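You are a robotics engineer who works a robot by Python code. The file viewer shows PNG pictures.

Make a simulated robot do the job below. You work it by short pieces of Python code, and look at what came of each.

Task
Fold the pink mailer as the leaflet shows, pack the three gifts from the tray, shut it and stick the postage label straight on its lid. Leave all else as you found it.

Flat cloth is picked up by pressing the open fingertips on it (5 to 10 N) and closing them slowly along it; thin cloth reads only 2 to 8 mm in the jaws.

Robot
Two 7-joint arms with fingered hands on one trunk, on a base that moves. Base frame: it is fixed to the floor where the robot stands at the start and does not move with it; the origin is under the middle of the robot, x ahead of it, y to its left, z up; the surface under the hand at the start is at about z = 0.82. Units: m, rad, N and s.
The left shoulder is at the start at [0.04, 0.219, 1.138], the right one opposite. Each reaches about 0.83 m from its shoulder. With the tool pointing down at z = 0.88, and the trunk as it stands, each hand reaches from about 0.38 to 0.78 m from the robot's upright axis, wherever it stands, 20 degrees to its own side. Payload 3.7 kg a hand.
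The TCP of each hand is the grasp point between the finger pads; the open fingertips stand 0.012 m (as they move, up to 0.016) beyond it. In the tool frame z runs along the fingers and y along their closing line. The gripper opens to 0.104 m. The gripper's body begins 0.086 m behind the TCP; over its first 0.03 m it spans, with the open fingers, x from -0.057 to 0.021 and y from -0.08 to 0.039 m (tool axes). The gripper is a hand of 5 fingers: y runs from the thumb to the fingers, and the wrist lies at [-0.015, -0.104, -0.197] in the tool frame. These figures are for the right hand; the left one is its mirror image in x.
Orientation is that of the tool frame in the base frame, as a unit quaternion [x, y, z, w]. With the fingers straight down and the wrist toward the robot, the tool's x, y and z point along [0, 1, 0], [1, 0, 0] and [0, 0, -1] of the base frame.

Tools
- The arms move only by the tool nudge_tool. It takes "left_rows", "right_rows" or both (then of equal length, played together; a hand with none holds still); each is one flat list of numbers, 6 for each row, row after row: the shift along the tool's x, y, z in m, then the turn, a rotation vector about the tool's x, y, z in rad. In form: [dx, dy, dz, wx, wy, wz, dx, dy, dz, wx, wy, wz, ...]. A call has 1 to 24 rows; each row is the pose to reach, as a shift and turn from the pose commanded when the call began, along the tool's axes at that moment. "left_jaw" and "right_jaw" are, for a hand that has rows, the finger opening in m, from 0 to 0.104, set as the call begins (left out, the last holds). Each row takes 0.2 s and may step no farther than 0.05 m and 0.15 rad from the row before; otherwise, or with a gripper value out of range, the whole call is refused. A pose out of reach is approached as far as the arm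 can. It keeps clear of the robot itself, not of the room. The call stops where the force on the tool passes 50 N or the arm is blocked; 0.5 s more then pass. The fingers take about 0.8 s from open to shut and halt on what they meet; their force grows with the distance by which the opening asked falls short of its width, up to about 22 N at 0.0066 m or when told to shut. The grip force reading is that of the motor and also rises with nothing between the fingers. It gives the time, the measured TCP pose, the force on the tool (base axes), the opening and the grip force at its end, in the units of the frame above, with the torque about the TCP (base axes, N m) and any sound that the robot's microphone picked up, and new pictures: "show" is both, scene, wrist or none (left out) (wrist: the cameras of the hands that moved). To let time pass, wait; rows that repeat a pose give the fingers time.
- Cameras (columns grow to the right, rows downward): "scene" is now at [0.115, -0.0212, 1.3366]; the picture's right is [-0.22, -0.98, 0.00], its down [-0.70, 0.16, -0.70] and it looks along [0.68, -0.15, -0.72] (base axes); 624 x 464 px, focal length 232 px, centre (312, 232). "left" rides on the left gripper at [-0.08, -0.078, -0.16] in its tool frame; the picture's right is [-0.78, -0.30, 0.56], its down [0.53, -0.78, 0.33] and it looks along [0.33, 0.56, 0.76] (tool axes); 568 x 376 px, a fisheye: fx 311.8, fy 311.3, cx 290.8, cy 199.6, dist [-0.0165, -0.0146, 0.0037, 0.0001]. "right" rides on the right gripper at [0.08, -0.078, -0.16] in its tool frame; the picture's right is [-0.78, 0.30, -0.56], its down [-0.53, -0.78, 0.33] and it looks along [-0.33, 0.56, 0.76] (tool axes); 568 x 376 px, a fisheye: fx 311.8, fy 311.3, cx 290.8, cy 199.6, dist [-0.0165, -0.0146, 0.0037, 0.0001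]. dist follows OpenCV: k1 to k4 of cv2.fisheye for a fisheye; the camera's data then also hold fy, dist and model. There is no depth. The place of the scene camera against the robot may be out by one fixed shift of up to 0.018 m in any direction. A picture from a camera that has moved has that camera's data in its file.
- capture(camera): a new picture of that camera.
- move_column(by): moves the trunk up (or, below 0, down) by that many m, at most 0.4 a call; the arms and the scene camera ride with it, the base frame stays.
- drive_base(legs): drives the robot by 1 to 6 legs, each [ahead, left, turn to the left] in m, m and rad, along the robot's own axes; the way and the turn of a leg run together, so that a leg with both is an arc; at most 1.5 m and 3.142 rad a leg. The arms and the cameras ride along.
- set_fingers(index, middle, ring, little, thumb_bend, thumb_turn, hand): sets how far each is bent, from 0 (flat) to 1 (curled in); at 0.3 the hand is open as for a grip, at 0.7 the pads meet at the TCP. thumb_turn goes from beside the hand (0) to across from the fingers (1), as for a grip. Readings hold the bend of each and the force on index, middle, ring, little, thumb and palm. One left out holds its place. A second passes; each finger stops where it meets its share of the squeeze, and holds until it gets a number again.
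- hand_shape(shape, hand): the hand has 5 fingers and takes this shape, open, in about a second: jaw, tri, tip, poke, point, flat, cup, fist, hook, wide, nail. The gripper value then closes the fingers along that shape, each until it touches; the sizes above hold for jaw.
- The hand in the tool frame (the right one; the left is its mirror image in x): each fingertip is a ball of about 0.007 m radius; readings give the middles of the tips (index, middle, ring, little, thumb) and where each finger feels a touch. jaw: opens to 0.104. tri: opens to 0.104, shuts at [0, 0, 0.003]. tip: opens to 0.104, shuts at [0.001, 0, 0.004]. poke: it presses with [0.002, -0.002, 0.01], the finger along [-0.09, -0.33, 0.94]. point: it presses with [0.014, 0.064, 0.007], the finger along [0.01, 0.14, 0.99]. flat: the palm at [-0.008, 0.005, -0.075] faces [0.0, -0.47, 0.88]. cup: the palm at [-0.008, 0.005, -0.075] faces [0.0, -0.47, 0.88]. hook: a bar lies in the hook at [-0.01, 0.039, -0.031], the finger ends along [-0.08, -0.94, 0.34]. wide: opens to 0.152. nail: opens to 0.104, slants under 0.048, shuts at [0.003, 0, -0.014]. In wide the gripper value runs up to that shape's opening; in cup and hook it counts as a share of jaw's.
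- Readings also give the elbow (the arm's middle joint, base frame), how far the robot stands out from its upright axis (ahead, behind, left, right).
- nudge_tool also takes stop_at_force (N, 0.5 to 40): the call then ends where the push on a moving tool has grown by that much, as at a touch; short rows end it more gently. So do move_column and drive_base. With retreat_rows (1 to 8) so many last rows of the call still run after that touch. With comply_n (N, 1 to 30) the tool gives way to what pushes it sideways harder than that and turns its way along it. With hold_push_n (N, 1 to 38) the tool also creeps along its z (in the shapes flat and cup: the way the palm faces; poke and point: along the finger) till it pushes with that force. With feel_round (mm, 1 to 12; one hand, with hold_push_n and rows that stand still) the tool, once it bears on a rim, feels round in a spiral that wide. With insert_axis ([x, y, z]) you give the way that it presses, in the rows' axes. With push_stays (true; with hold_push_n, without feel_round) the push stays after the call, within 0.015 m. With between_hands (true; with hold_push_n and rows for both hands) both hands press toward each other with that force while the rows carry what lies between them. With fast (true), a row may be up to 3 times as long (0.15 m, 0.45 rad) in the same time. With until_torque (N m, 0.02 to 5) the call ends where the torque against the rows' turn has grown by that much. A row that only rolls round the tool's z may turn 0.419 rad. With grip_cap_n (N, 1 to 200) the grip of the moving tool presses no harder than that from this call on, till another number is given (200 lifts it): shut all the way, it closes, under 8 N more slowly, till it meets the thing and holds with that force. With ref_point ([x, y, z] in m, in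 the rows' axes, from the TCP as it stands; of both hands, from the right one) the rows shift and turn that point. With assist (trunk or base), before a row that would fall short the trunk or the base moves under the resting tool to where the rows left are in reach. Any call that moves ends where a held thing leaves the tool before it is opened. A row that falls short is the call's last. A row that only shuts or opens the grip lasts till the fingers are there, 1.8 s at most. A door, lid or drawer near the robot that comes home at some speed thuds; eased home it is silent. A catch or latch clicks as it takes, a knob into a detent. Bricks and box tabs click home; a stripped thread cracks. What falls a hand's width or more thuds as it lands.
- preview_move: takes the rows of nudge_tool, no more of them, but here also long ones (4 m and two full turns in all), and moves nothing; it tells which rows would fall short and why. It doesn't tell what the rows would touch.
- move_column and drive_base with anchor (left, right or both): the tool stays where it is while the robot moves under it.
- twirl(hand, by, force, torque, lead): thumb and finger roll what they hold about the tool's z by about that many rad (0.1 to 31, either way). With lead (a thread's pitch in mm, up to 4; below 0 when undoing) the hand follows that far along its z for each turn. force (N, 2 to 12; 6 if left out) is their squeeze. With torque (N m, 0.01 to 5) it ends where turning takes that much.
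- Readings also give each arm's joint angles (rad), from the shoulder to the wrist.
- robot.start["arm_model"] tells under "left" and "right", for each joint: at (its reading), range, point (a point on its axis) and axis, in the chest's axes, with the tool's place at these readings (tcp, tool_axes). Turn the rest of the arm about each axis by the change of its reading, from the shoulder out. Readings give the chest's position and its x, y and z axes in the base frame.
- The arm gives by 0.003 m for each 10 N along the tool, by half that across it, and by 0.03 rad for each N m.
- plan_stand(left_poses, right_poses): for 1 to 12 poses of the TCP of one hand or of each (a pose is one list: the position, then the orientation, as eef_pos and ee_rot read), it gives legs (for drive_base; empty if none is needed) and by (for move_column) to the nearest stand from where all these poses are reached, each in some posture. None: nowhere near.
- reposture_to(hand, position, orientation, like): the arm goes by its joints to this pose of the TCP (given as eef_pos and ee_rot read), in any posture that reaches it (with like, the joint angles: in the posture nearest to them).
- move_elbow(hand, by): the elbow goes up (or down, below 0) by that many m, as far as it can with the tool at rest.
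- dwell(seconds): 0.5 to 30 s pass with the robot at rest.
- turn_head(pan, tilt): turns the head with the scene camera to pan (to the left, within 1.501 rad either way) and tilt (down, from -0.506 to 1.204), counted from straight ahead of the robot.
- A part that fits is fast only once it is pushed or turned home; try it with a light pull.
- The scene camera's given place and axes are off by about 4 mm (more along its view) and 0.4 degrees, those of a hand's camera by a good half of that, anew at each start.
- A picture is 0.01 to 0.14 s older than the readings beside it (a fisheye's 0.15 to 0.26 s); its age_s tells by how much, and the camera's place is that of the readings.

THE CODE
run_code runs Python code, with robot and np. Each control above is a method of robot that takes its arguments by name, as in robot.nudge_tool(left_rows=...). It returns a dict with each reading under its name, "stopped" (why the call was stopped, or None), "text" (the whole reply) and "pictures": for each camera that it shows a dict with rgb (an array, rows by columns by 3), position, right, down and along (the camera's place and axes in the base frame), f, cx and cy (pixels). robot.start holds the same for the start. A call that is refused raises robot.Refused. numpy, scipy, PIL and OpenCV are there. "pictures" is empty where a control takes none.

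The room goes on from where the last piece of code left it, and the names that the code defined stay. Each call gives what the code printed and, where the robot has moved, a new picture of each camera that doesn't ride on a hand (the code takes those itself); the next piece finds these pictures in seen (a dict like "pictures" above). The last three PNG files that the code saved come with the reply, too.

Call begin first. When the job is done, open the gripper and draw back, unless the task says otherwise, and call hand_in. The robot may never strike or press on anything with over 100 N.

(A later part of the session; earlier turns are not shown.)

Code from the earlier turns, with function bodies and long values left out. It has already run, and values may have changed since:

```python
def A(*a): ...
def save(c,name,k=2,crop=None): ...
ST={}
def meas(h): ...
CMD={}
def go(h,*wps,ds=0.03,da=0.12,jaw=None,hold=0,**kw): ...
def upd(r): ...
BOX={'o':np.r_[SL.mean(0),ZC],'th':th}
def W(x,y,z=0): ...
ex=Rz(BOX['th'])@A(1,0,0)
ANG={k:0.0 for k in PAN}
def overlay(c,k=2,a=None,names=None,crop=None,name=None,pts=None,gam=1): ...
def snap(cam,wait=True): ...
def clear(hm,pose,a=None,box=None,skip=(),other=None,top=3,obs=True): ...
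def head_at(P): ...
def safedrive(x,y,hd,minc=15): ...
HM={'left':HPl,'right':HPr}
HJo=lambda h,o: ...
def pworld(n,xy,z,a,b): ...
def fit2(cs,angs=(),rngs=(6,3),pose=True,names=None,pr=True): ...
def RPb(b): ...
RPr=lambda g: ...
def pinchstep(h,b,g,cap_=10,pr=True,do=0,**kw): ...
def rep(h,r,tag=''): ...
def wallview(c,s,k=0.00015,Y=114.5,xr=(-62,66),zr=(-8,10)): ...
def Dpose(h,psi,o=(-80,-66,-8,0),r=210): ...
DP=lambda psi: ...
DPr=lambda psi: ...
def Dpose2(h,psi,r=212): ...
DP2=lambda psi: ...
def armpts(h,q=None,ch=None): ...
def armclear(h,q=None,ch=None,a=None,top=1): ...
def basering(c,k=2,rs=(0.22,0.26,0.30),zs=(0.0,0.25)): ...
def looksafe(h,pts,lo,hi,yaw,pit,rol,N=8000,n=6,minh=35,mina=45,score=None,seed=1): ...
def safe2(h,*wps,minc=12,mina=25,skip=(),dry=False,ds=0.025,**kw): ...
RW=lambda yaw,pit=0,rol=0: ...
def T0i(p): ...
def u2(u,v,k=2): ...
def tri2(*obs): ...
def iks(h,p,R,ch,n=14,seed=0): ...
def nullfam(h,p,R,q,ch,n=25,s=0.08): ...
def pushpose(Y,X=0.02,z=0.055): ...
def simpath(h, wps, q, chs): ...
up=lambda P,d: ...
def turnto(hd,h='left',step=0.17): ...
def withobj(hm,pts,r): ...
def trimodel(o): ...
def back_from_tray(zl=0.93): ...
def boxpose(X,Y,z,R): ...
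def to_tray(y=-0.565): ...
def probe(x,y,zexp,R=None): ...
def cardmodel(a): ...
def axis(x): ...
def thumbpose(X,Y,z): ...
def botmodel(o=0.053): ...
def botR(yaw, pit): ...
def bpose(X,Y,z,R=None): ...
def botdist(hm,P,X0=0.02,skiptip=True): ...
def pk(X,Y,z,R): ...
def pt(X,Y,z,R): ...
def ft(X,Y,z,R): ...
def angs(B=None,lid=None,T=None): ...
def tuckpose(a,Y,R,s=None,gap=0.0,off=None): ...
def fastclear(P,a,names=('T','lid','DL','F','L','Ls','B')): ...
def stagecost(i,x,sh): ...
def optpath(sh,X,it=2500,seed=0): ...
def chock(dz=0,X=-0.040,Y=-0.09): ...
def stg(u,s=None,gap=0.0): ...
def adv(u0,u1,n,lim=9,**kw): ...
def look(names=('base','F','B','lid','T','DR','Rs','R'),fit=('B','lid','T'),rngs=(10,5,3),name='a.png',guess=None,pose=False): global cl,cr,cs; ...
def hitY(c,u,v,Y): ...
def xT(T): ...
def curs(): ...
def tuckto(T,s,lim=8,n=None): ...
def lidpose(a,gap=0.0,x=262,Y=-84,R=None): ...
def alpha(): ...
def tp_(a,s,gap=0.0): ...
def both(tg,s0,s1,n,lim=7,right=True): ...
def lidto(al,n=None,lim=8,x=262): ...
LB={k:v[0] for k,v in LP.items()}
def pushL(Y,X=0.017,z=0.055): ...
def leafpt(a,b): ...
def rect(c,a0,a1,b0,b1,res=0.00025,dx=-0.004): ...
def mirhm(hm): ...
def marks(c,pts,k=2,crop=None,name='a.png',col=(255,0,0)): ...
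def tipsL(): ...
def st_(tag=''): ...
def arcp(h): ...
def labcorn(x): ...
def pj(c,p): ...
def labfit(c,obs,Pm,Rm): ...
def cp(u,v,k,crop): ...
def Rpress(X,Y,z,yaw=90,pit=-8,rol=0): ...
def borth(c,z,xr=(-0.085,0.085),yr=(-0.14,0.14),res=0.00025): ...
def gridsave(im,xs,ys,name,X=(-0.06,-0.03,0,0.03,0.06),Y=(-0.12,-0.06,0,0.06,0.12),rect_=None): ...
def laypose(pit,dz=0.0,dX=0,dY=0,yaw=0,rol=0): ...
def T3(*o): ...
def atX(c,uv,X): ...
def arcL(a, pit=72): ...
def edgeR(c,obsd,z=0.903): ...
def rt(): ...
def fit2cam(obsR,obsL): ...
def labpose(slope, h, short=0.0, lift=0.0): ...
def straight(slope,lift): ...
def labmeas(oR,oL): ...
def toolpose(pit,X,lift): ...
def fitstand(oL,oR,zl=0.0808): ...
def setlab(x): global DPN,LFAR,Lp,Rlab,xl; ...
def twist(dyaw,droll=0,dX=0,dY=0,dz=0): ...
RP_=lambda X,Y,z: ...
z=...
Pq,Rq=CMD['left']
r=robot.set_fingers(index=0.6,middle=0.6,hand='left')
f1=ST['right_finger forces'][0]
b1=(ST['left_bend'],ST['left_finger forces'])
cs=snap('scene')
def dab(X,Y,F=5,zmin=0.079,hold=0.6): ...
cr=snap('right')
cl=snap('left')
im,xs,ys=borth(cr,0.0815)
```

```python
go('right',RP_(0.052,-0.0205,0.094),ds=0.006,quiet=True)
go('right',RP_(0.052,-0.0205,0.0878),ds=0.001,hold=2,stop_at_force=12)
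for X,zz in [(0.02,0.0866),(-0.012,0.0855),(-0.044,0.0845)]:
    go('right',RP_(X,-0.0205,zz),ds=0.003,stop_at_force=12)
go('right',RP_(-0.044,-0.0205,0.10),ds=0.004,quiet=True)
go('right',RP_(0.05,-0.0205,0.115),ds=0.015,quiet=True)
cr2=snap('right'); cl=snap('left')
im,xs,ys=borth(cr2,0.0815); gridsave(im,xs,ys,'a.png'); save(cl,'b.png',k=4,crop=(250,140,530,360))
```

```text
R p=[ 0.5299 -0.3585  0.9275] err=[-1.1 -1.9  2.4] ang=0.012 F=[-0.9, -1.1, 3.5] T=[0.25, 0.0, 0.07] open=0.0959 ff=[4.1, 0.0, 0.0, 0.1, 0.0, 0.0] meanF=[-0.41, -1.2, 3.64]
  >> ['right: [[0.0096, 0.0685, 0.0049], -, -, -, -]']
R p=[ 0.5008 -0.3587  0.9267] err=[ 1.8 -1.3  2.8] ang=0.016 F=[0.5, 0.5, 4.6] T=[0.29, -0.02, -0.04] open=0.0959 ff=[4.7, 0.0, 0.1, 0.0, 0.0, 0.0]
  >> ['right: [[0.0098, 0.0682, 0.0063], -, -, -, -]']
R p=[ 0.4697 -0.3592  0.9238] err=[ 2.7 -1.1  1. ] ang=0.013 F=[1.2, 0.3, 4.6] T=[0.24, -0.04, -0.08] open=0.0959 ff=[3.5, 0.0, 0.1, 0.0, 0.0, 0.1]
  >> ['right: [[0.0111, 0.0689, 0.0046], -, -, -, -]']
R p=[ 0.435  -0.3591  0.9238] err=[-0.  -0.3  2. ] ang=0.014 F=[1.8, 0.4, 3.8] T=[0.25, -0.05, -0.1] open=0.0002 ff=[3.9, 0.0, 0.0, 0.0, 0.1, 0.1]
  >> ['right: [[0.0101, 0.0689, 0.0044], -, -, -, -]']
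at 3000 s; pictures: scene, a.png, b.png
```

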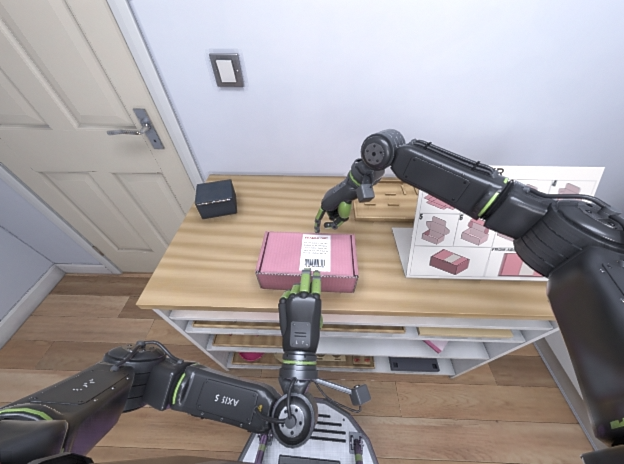

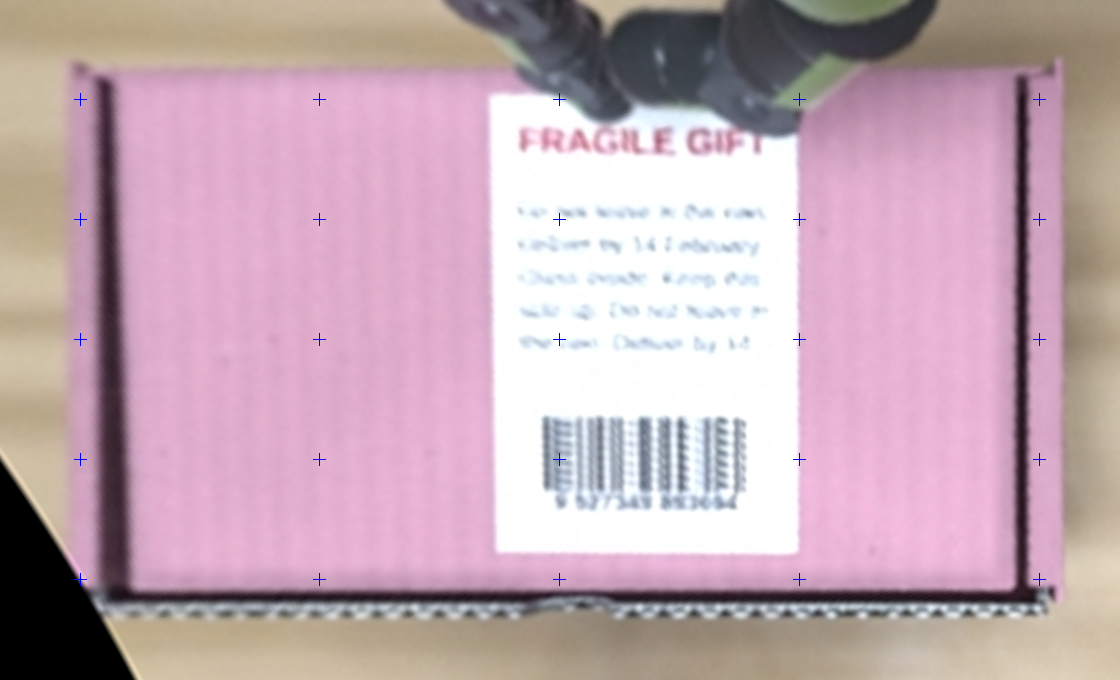

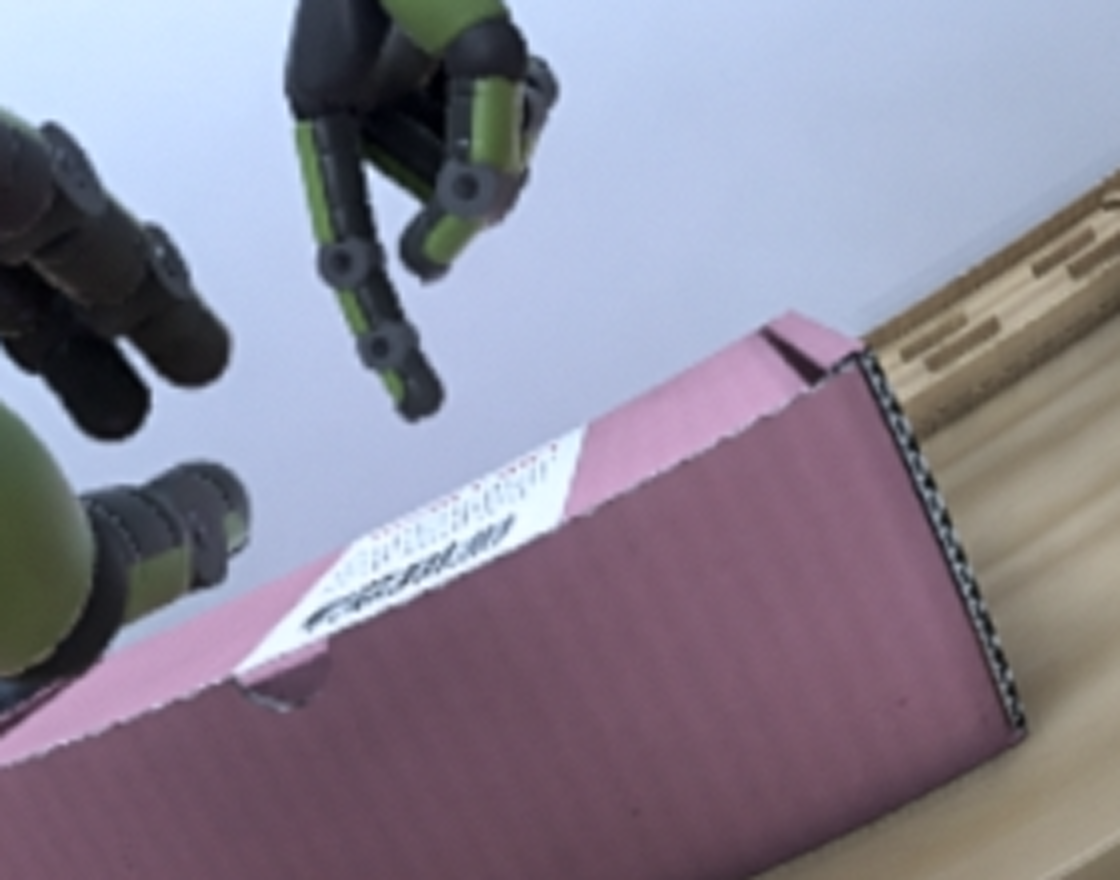

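```python
for Y in (0.006,-0.047):
    go('right',RP_(0.052,Y,0.10),RP_(0.052,Y,0.094),ds=0.008,quiet=True)
    go('right',RP_(0.052,Y,0.0875),ds=0.001,hold=2,stop_at_force=12,quiet=True)
    go('right',RP_(0.004,Y,0.0858),ds=0.003,stop_at_force=12,quiet=True); f1=ST['right_finger forces'][0]
    go('right',RP_(-0.044,Y,0.0842),ds=0.003,stop_at_force=12,quiet=True); print(Y,f1,ST['right_finger forces'][0],rt())
    go('right',RP_(-0.044,Y,0.10),ds=0.004,quiet=True)
safe2('right',RP_(-0.02,-0.06,0.14),Rpress(0.04,-0.10,0.17,yaw=75,pit=-8),minc=8,mina=60)
cr=snap('right'); cl=snap('left'); cs=snap('scene')
im,xs,ys=borth(cr,0.0815); gridsave(im,xs,ys,'a.png'); save(cr,'b.png',k=4,crop=(110,0,350,240)); save(cs,'c.png',k=8,crop=(245,210,375,305))
```

```text
0.006 4.4 4.1 [-44.7   5.1  86.5]
-0.047 5.4 3.9 [-41.2 -47.7  86.2]
ok hand (21.2, 'i2', 'otherhand') arm planned (121.9, 'fore', 'leaflet') now (123.6, 'fore', 'leaflet')
at 3031 s; pictures: scene, a.png, b.png, c.png
```

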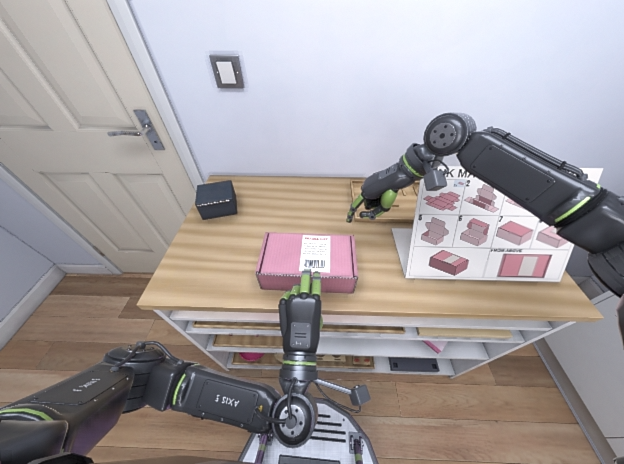

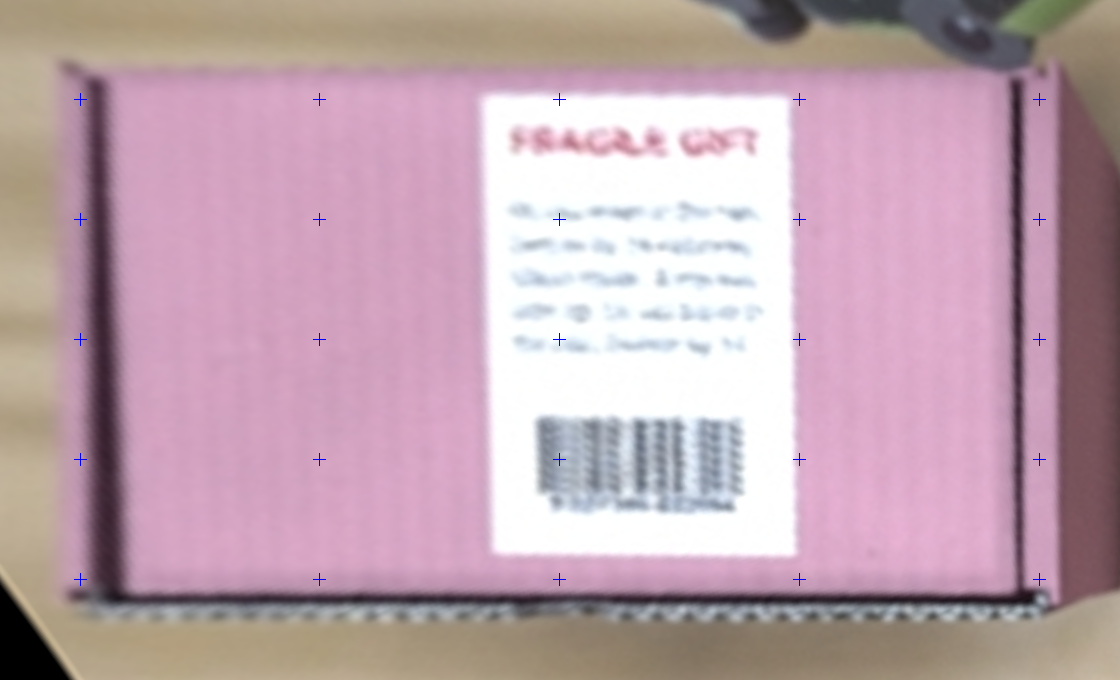

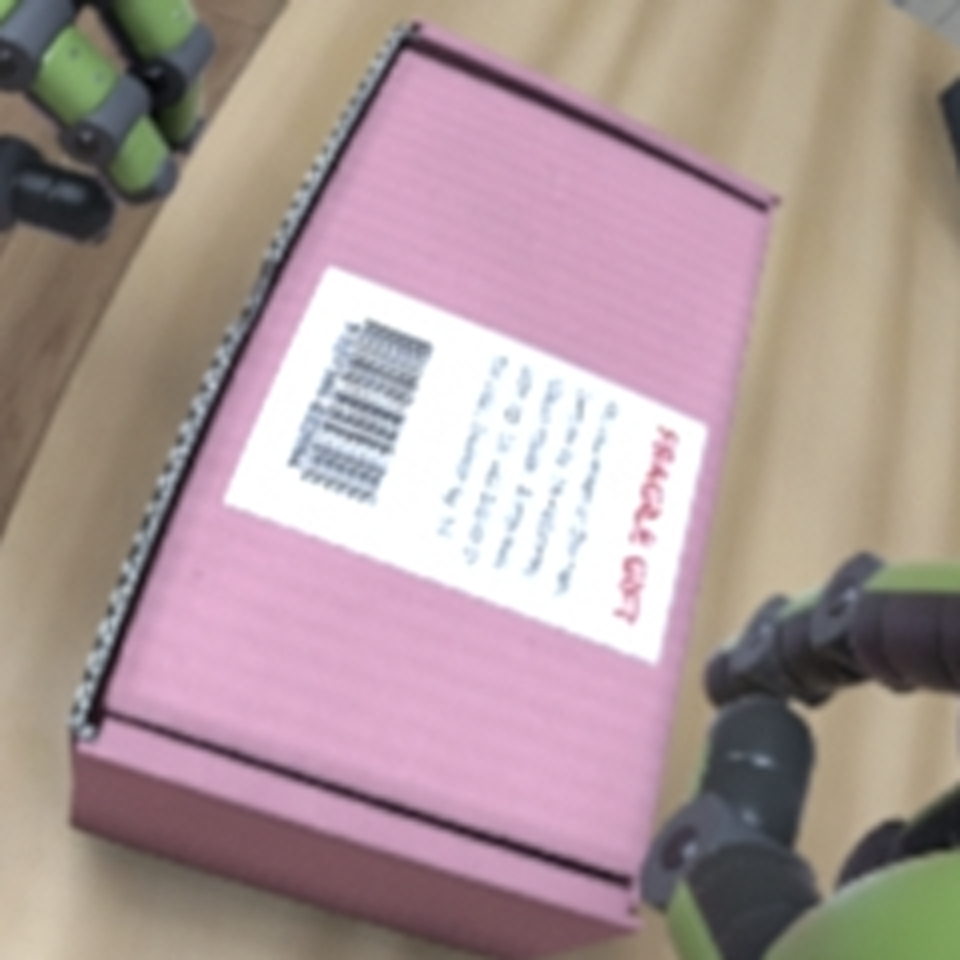

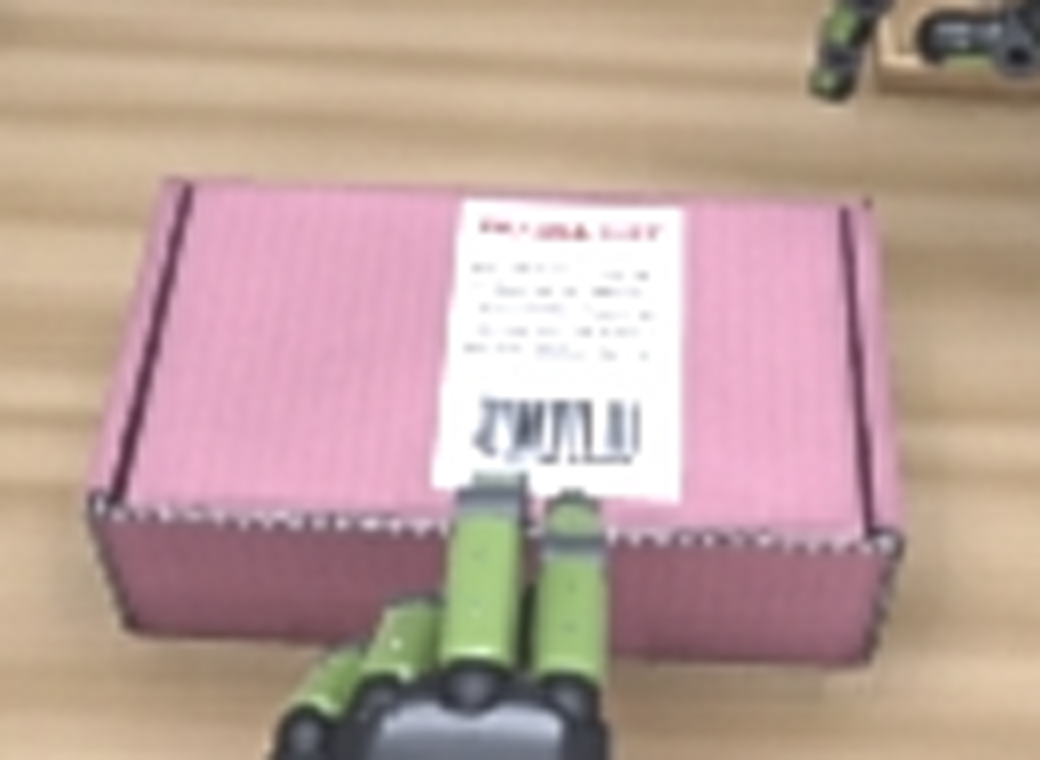

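```python
HM['left']=trimodel(0.02)
Pq,Rq=CMD['left']
safe2('left',(Pq+A(-0.005,0.03,0.06),Rq),(A(0.40,-0.15,1.02),RW(-10,40,0)),(A(0.42,-0.05,1.0),RW(-45,5,0)),minc=15,mina=40)
cl=snap('left'); cr=snap('right'); cs=snap('scene')
save(cl,'a.png',k=2)
try:
    print(fit2([cl,cr,cs],angs=('F','B','lid','L','R'),rngs=(5,3),pose=True))
except Exception as e: print('fit failed',e)
print(BOX,ANG)
overlay(cl,name='b.png')
safe2('left',(A(0.52,0.02,0.99),RW(-70,-5,0)),minc=15,mina=40)
cl=snap('left'); save(cl,'c.png',k=2)
```

```text
hand (52.2, 't3', 'F') arm (137.2, 'upper', 'table') left hand would fall short: row 2, 3 (row 2: joint 4 at its end (1 is at the shoulder); short by 0.076 m and 0.314 rad; another posture of the arm reaches the last pose; with assist the robot looks for a place from which the rows are in reach)
Traceback (most recent call last):
  File "code341", line 3, in <module>
    safe2('left',(Pq+A(-0.005,0.03,0.06),Rq),(A(0.40,-0.15,1.02),RW(-10,40,0)),(A(0.42,-0.05,1.0),RW(-45,5,0)),minc=15,mina=40)
    ~~~~~^^^^^^^^^^^^^^^^^^^^^^^^^^^^^^^^^^^^^^^^^^^^^^^^^^^^^^^^^^^^^^^^^^^^^^^^^^^^^^^^^^^^^^^^^^^^^^^^^^^^^^^^^^^^^^^^^^^^^^
  File "code162", line 12, in safe2
    raise Fault('not safe')
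Fault: not safe
at 3031 s; pictures: scene
```

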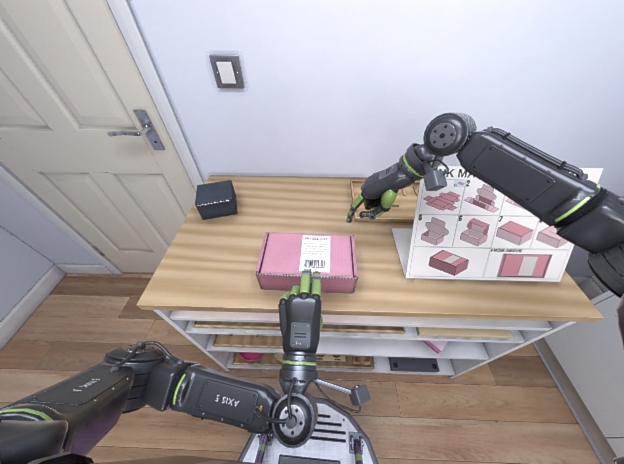

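```python
wp=[(Pq+A(0.01,0.0,0.07),Rq),(A(0.49,-0.22,1.04),RW(-5,40,0)),(A(0.52,-0.08,1.02),RW(-35,10,0)),(A(0.50,-0.03,0.99),RW(-55,0,0))]
safe2('left',*wp,minc=15,mina=40)
cl=snap('left'); cr=snap('right'); cs=snap('scene')
save(cl,'a.png',k=2)
try:
    print(fit2([cl,cr,cs],angs=('F','B','lid','L','R'),rngs=(5,3),pose=True))
except Exception as e: print('fit failed',e)
print(BOX,ANG)
overlay(cl,name='b.png')
```

```text
ok hand (52.1, 't3', 'F') arm planned (124.9, 'upper', 'table') now (285.1, 'fore', 'table')
box [ 0.4832 -0.2742  0.822 ] 1.65 {'F': 87.7, 'B': 90.7, 'lid': 120.3, 'L': 91.6, 'R': 90.4} n [143, 190, 244] res 0.41 camshift [-0.1 -1.   0.3  3.1  1.3 -0.2 -0.5 -0.  -0.7]
None
{'o': array([ 0.4832, -0.2742,  0.822 ]), 'th': np.float64(1.6548013888423685)} {'base': 0.0, 'F': 87.67728128786369, 'B': 90.69187855763964, 'FL': 91.0, 'FR': 91.0, 'BL': 91.0, 'BR': 88.0, 'lid': 120.30293602339235, 'DL': 94.0, 'DR': 93.0, 'T': 90.0, 'L': 91.55941039771584, 'R': 90.44733588214335, 'Ls': 90.0, 'Rs': 90.0, 'Li': 90.0, 'Ri': 90.0}
at 3043 s; pictures: scene, a.png, b.png
```

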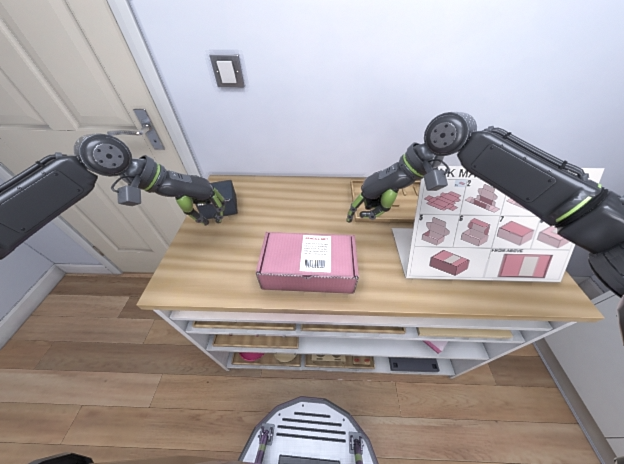

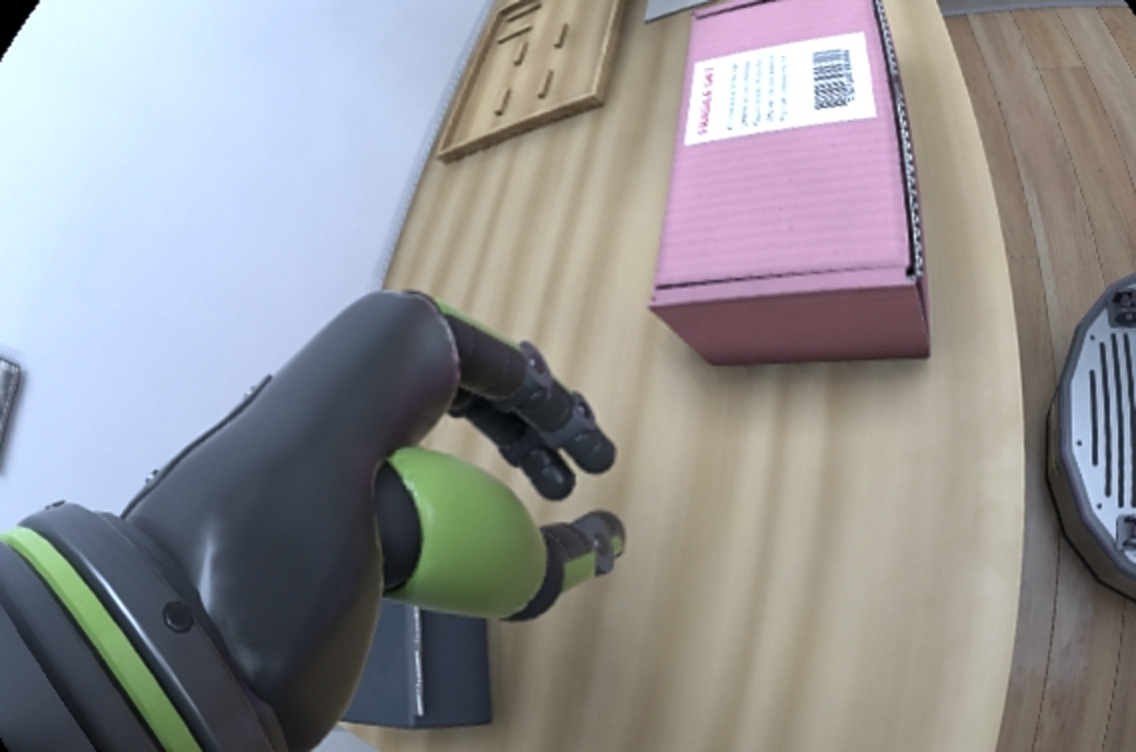

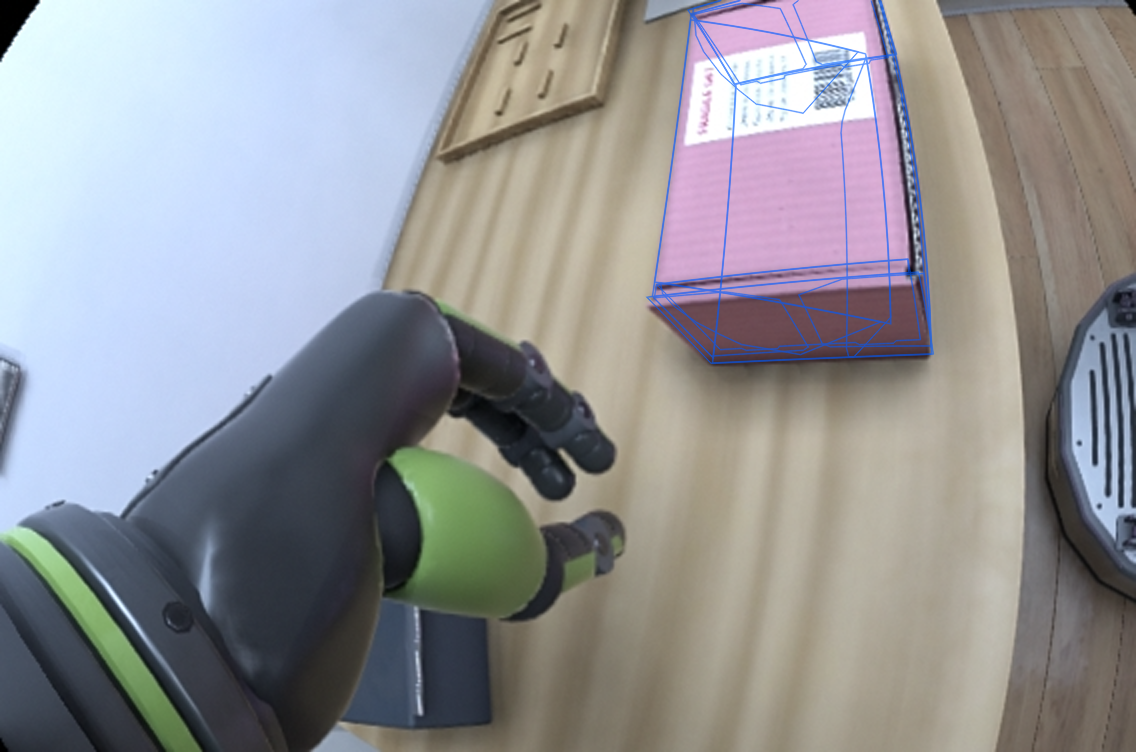

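```python
ANG['lid']=92.0
safe2('left',(A(0.47,0.02,1.05),RW(-30,0,0)),(A(0.42,0.08,1.05),RW(0,0,0)),minc=40,mina=60)
Pq,Rq=CMD['right']
safe2('right',(Pq+A(-0.06,0,0.04),Rq),(A(0.40,-0.58,1.06),RW(40,-5,0)),(A(0.36,-0.66,1.05),RW(5,-3,0)),minc=40,mina=60)
for h in ('left','right'):
    r=robot.hand_shape(shape='jaw',hand=h); upd(r)
    go(h,CMD[h],jaw=0.104,hold=4,grip_cap_n=200)
    HM[h]=HJo(h,0.104)
safedrive(-0.15,-0.30,0.0)
r=robot.dwell(seconds=10); upd(r)
head_at(W(0.05,-0.03,0.08))
cs=snap('scene'); save(cs,'a.png',k=2); save(cs,'b.png',k=8,crop=(250,190,375,285))
for k in ('dBR','dBL','dFRt','dFLt','dFLb','dFRb'): pass
marks(cs,[LB[k] for k in ('dBR','dBL','dFRt','dFLt','dFLb','dFRb')],k=8,crop=(180,165,290,245),name='c.png')
print(ST['left_opening'],ST['right_opening'],meas('left')[0],meas('right')[0])
```

```text
ok hand (135.7, 'i2', 'L') arm planned (294.5, 'fore', 'table') now (377.2, 'fore', 'table')
ok hand (88.8, 'i2', 'Rs') arm planned (139.8, 'fore', 'leaflet') now (358.5, 'fore', 'leaflet')
L p=[0.42   0.0783 1.0498] err=[-0.5 -2.  -0.9] ang=0.004 F=[0.0, -0.4, -0.1] T=[-0.03, 0.02, 0.0] open=0.0977 ff=[0.1, 0.1, 0.0, 0.0, 0.0, 0.1] meanF=[0.07, 0.16, -0.3]
R p=[ 0.3588 -0.6593  1.0502] err=[-0.4  0.4  0. ] ang=0.003 F=[-0.6, 0.2, -0.4] T=[-0.01, 0.04, 0.01] open=0.0957 ff=[0.1, 0.0, 0.0, 0.0, 0.0, 0.0] meanF=[0.27, 0.11, -0.11]
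left (218.6, 'm2', 'table')
right (157.1, 'm2', 'leaflet')
base [-0.151, -0.3011, 0.001] []
0.0977 0.0957 [0.2751 0.0826 1.0506] [ 0.2146 -0.6553  1.05  ]
at 3076 s; pictures: scene, a.png, b.png, c.png
```

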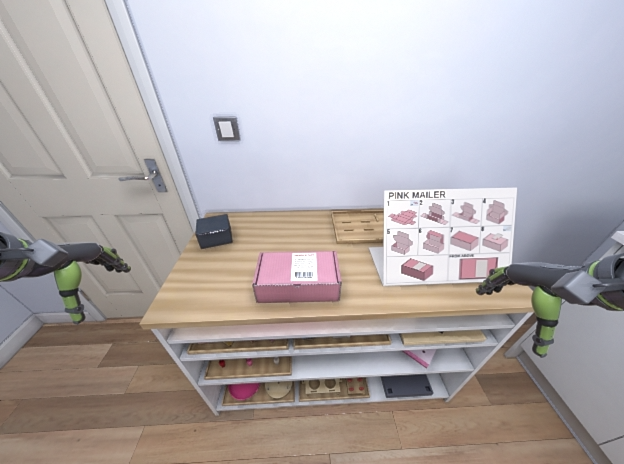

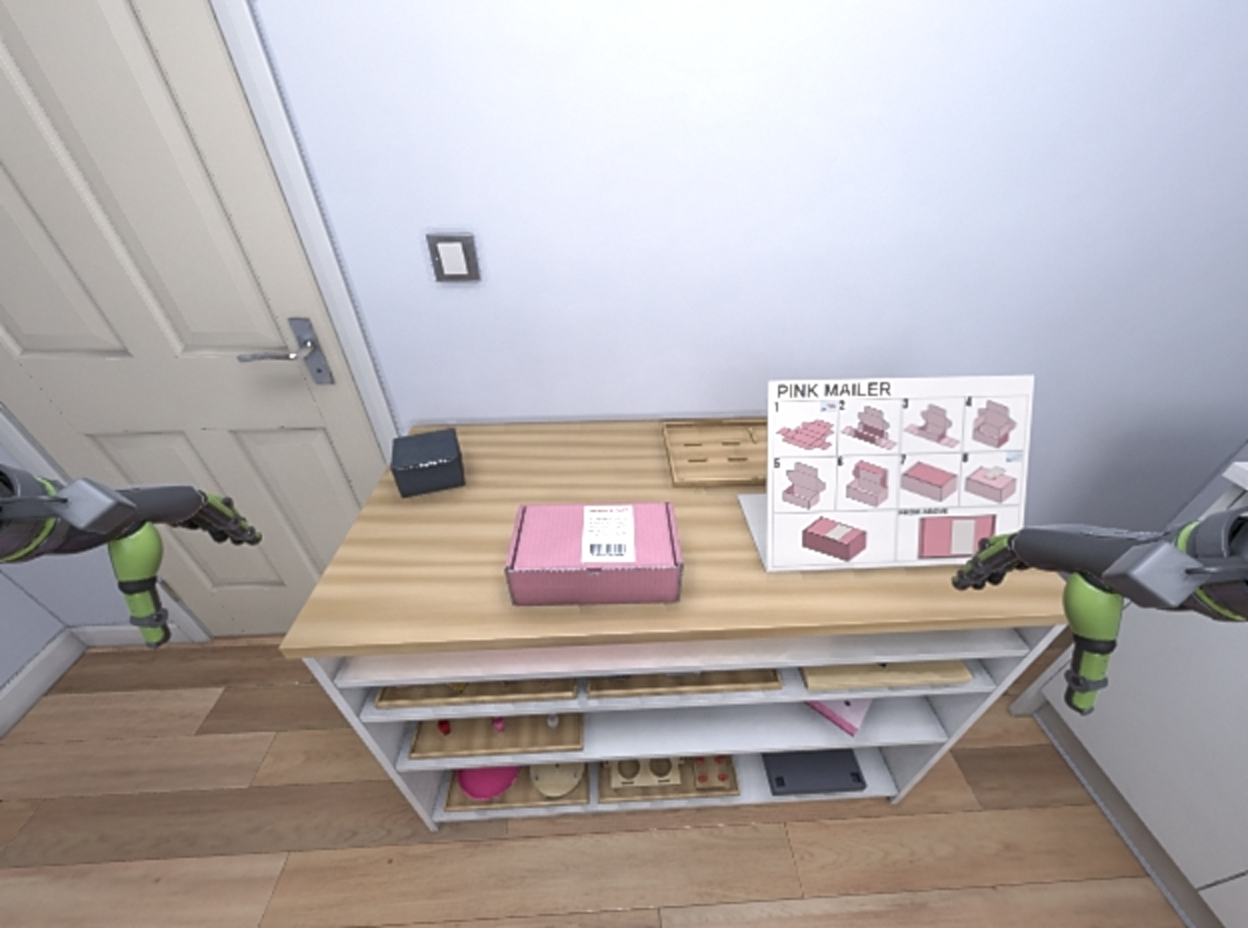

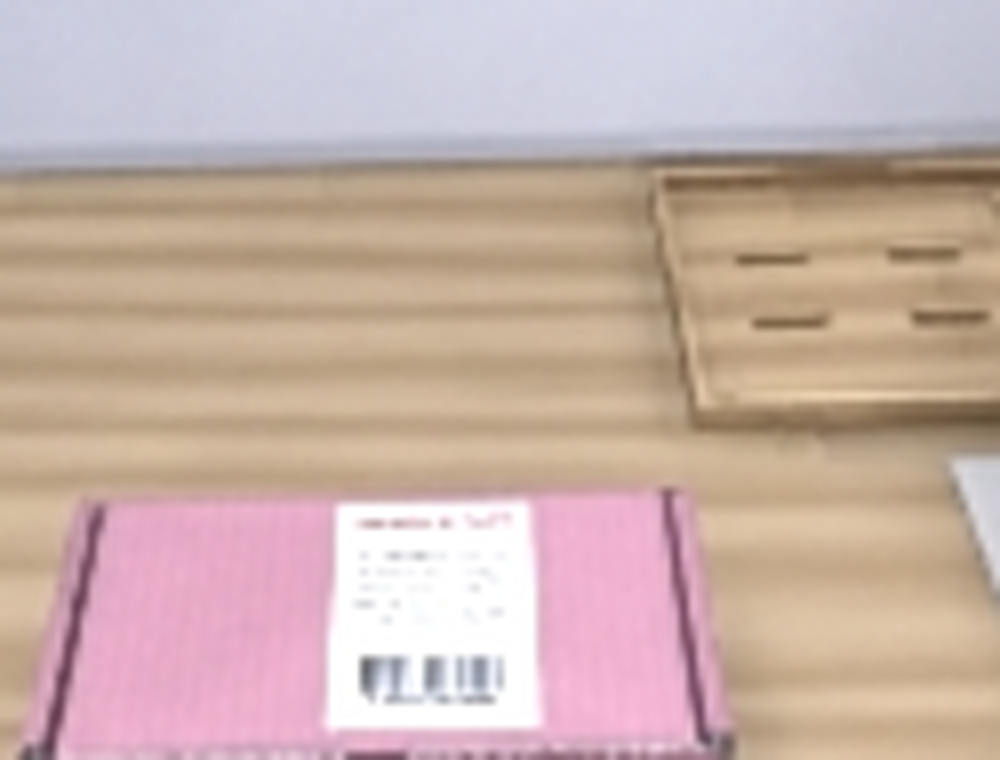

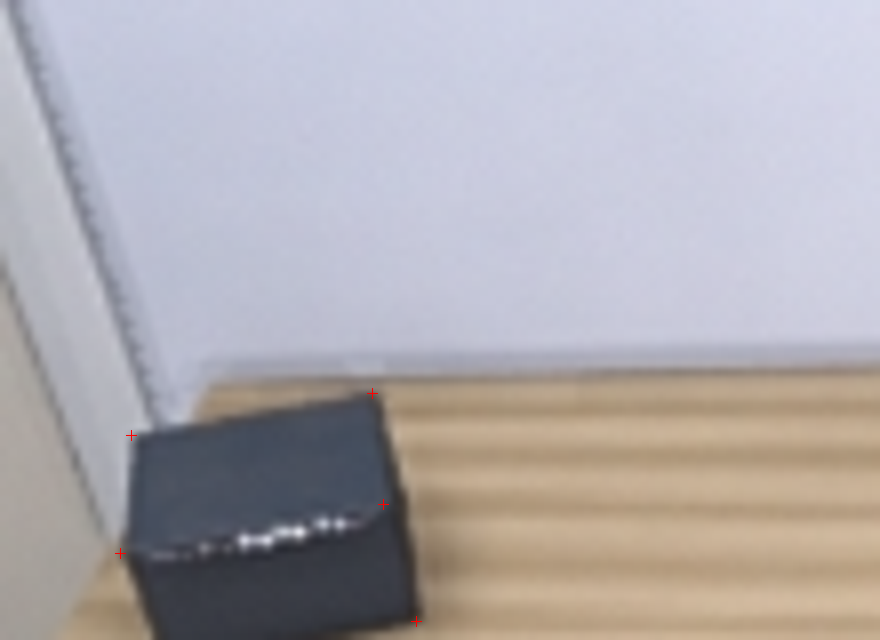

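Request:
hand_in()

```text
Handed in.
```

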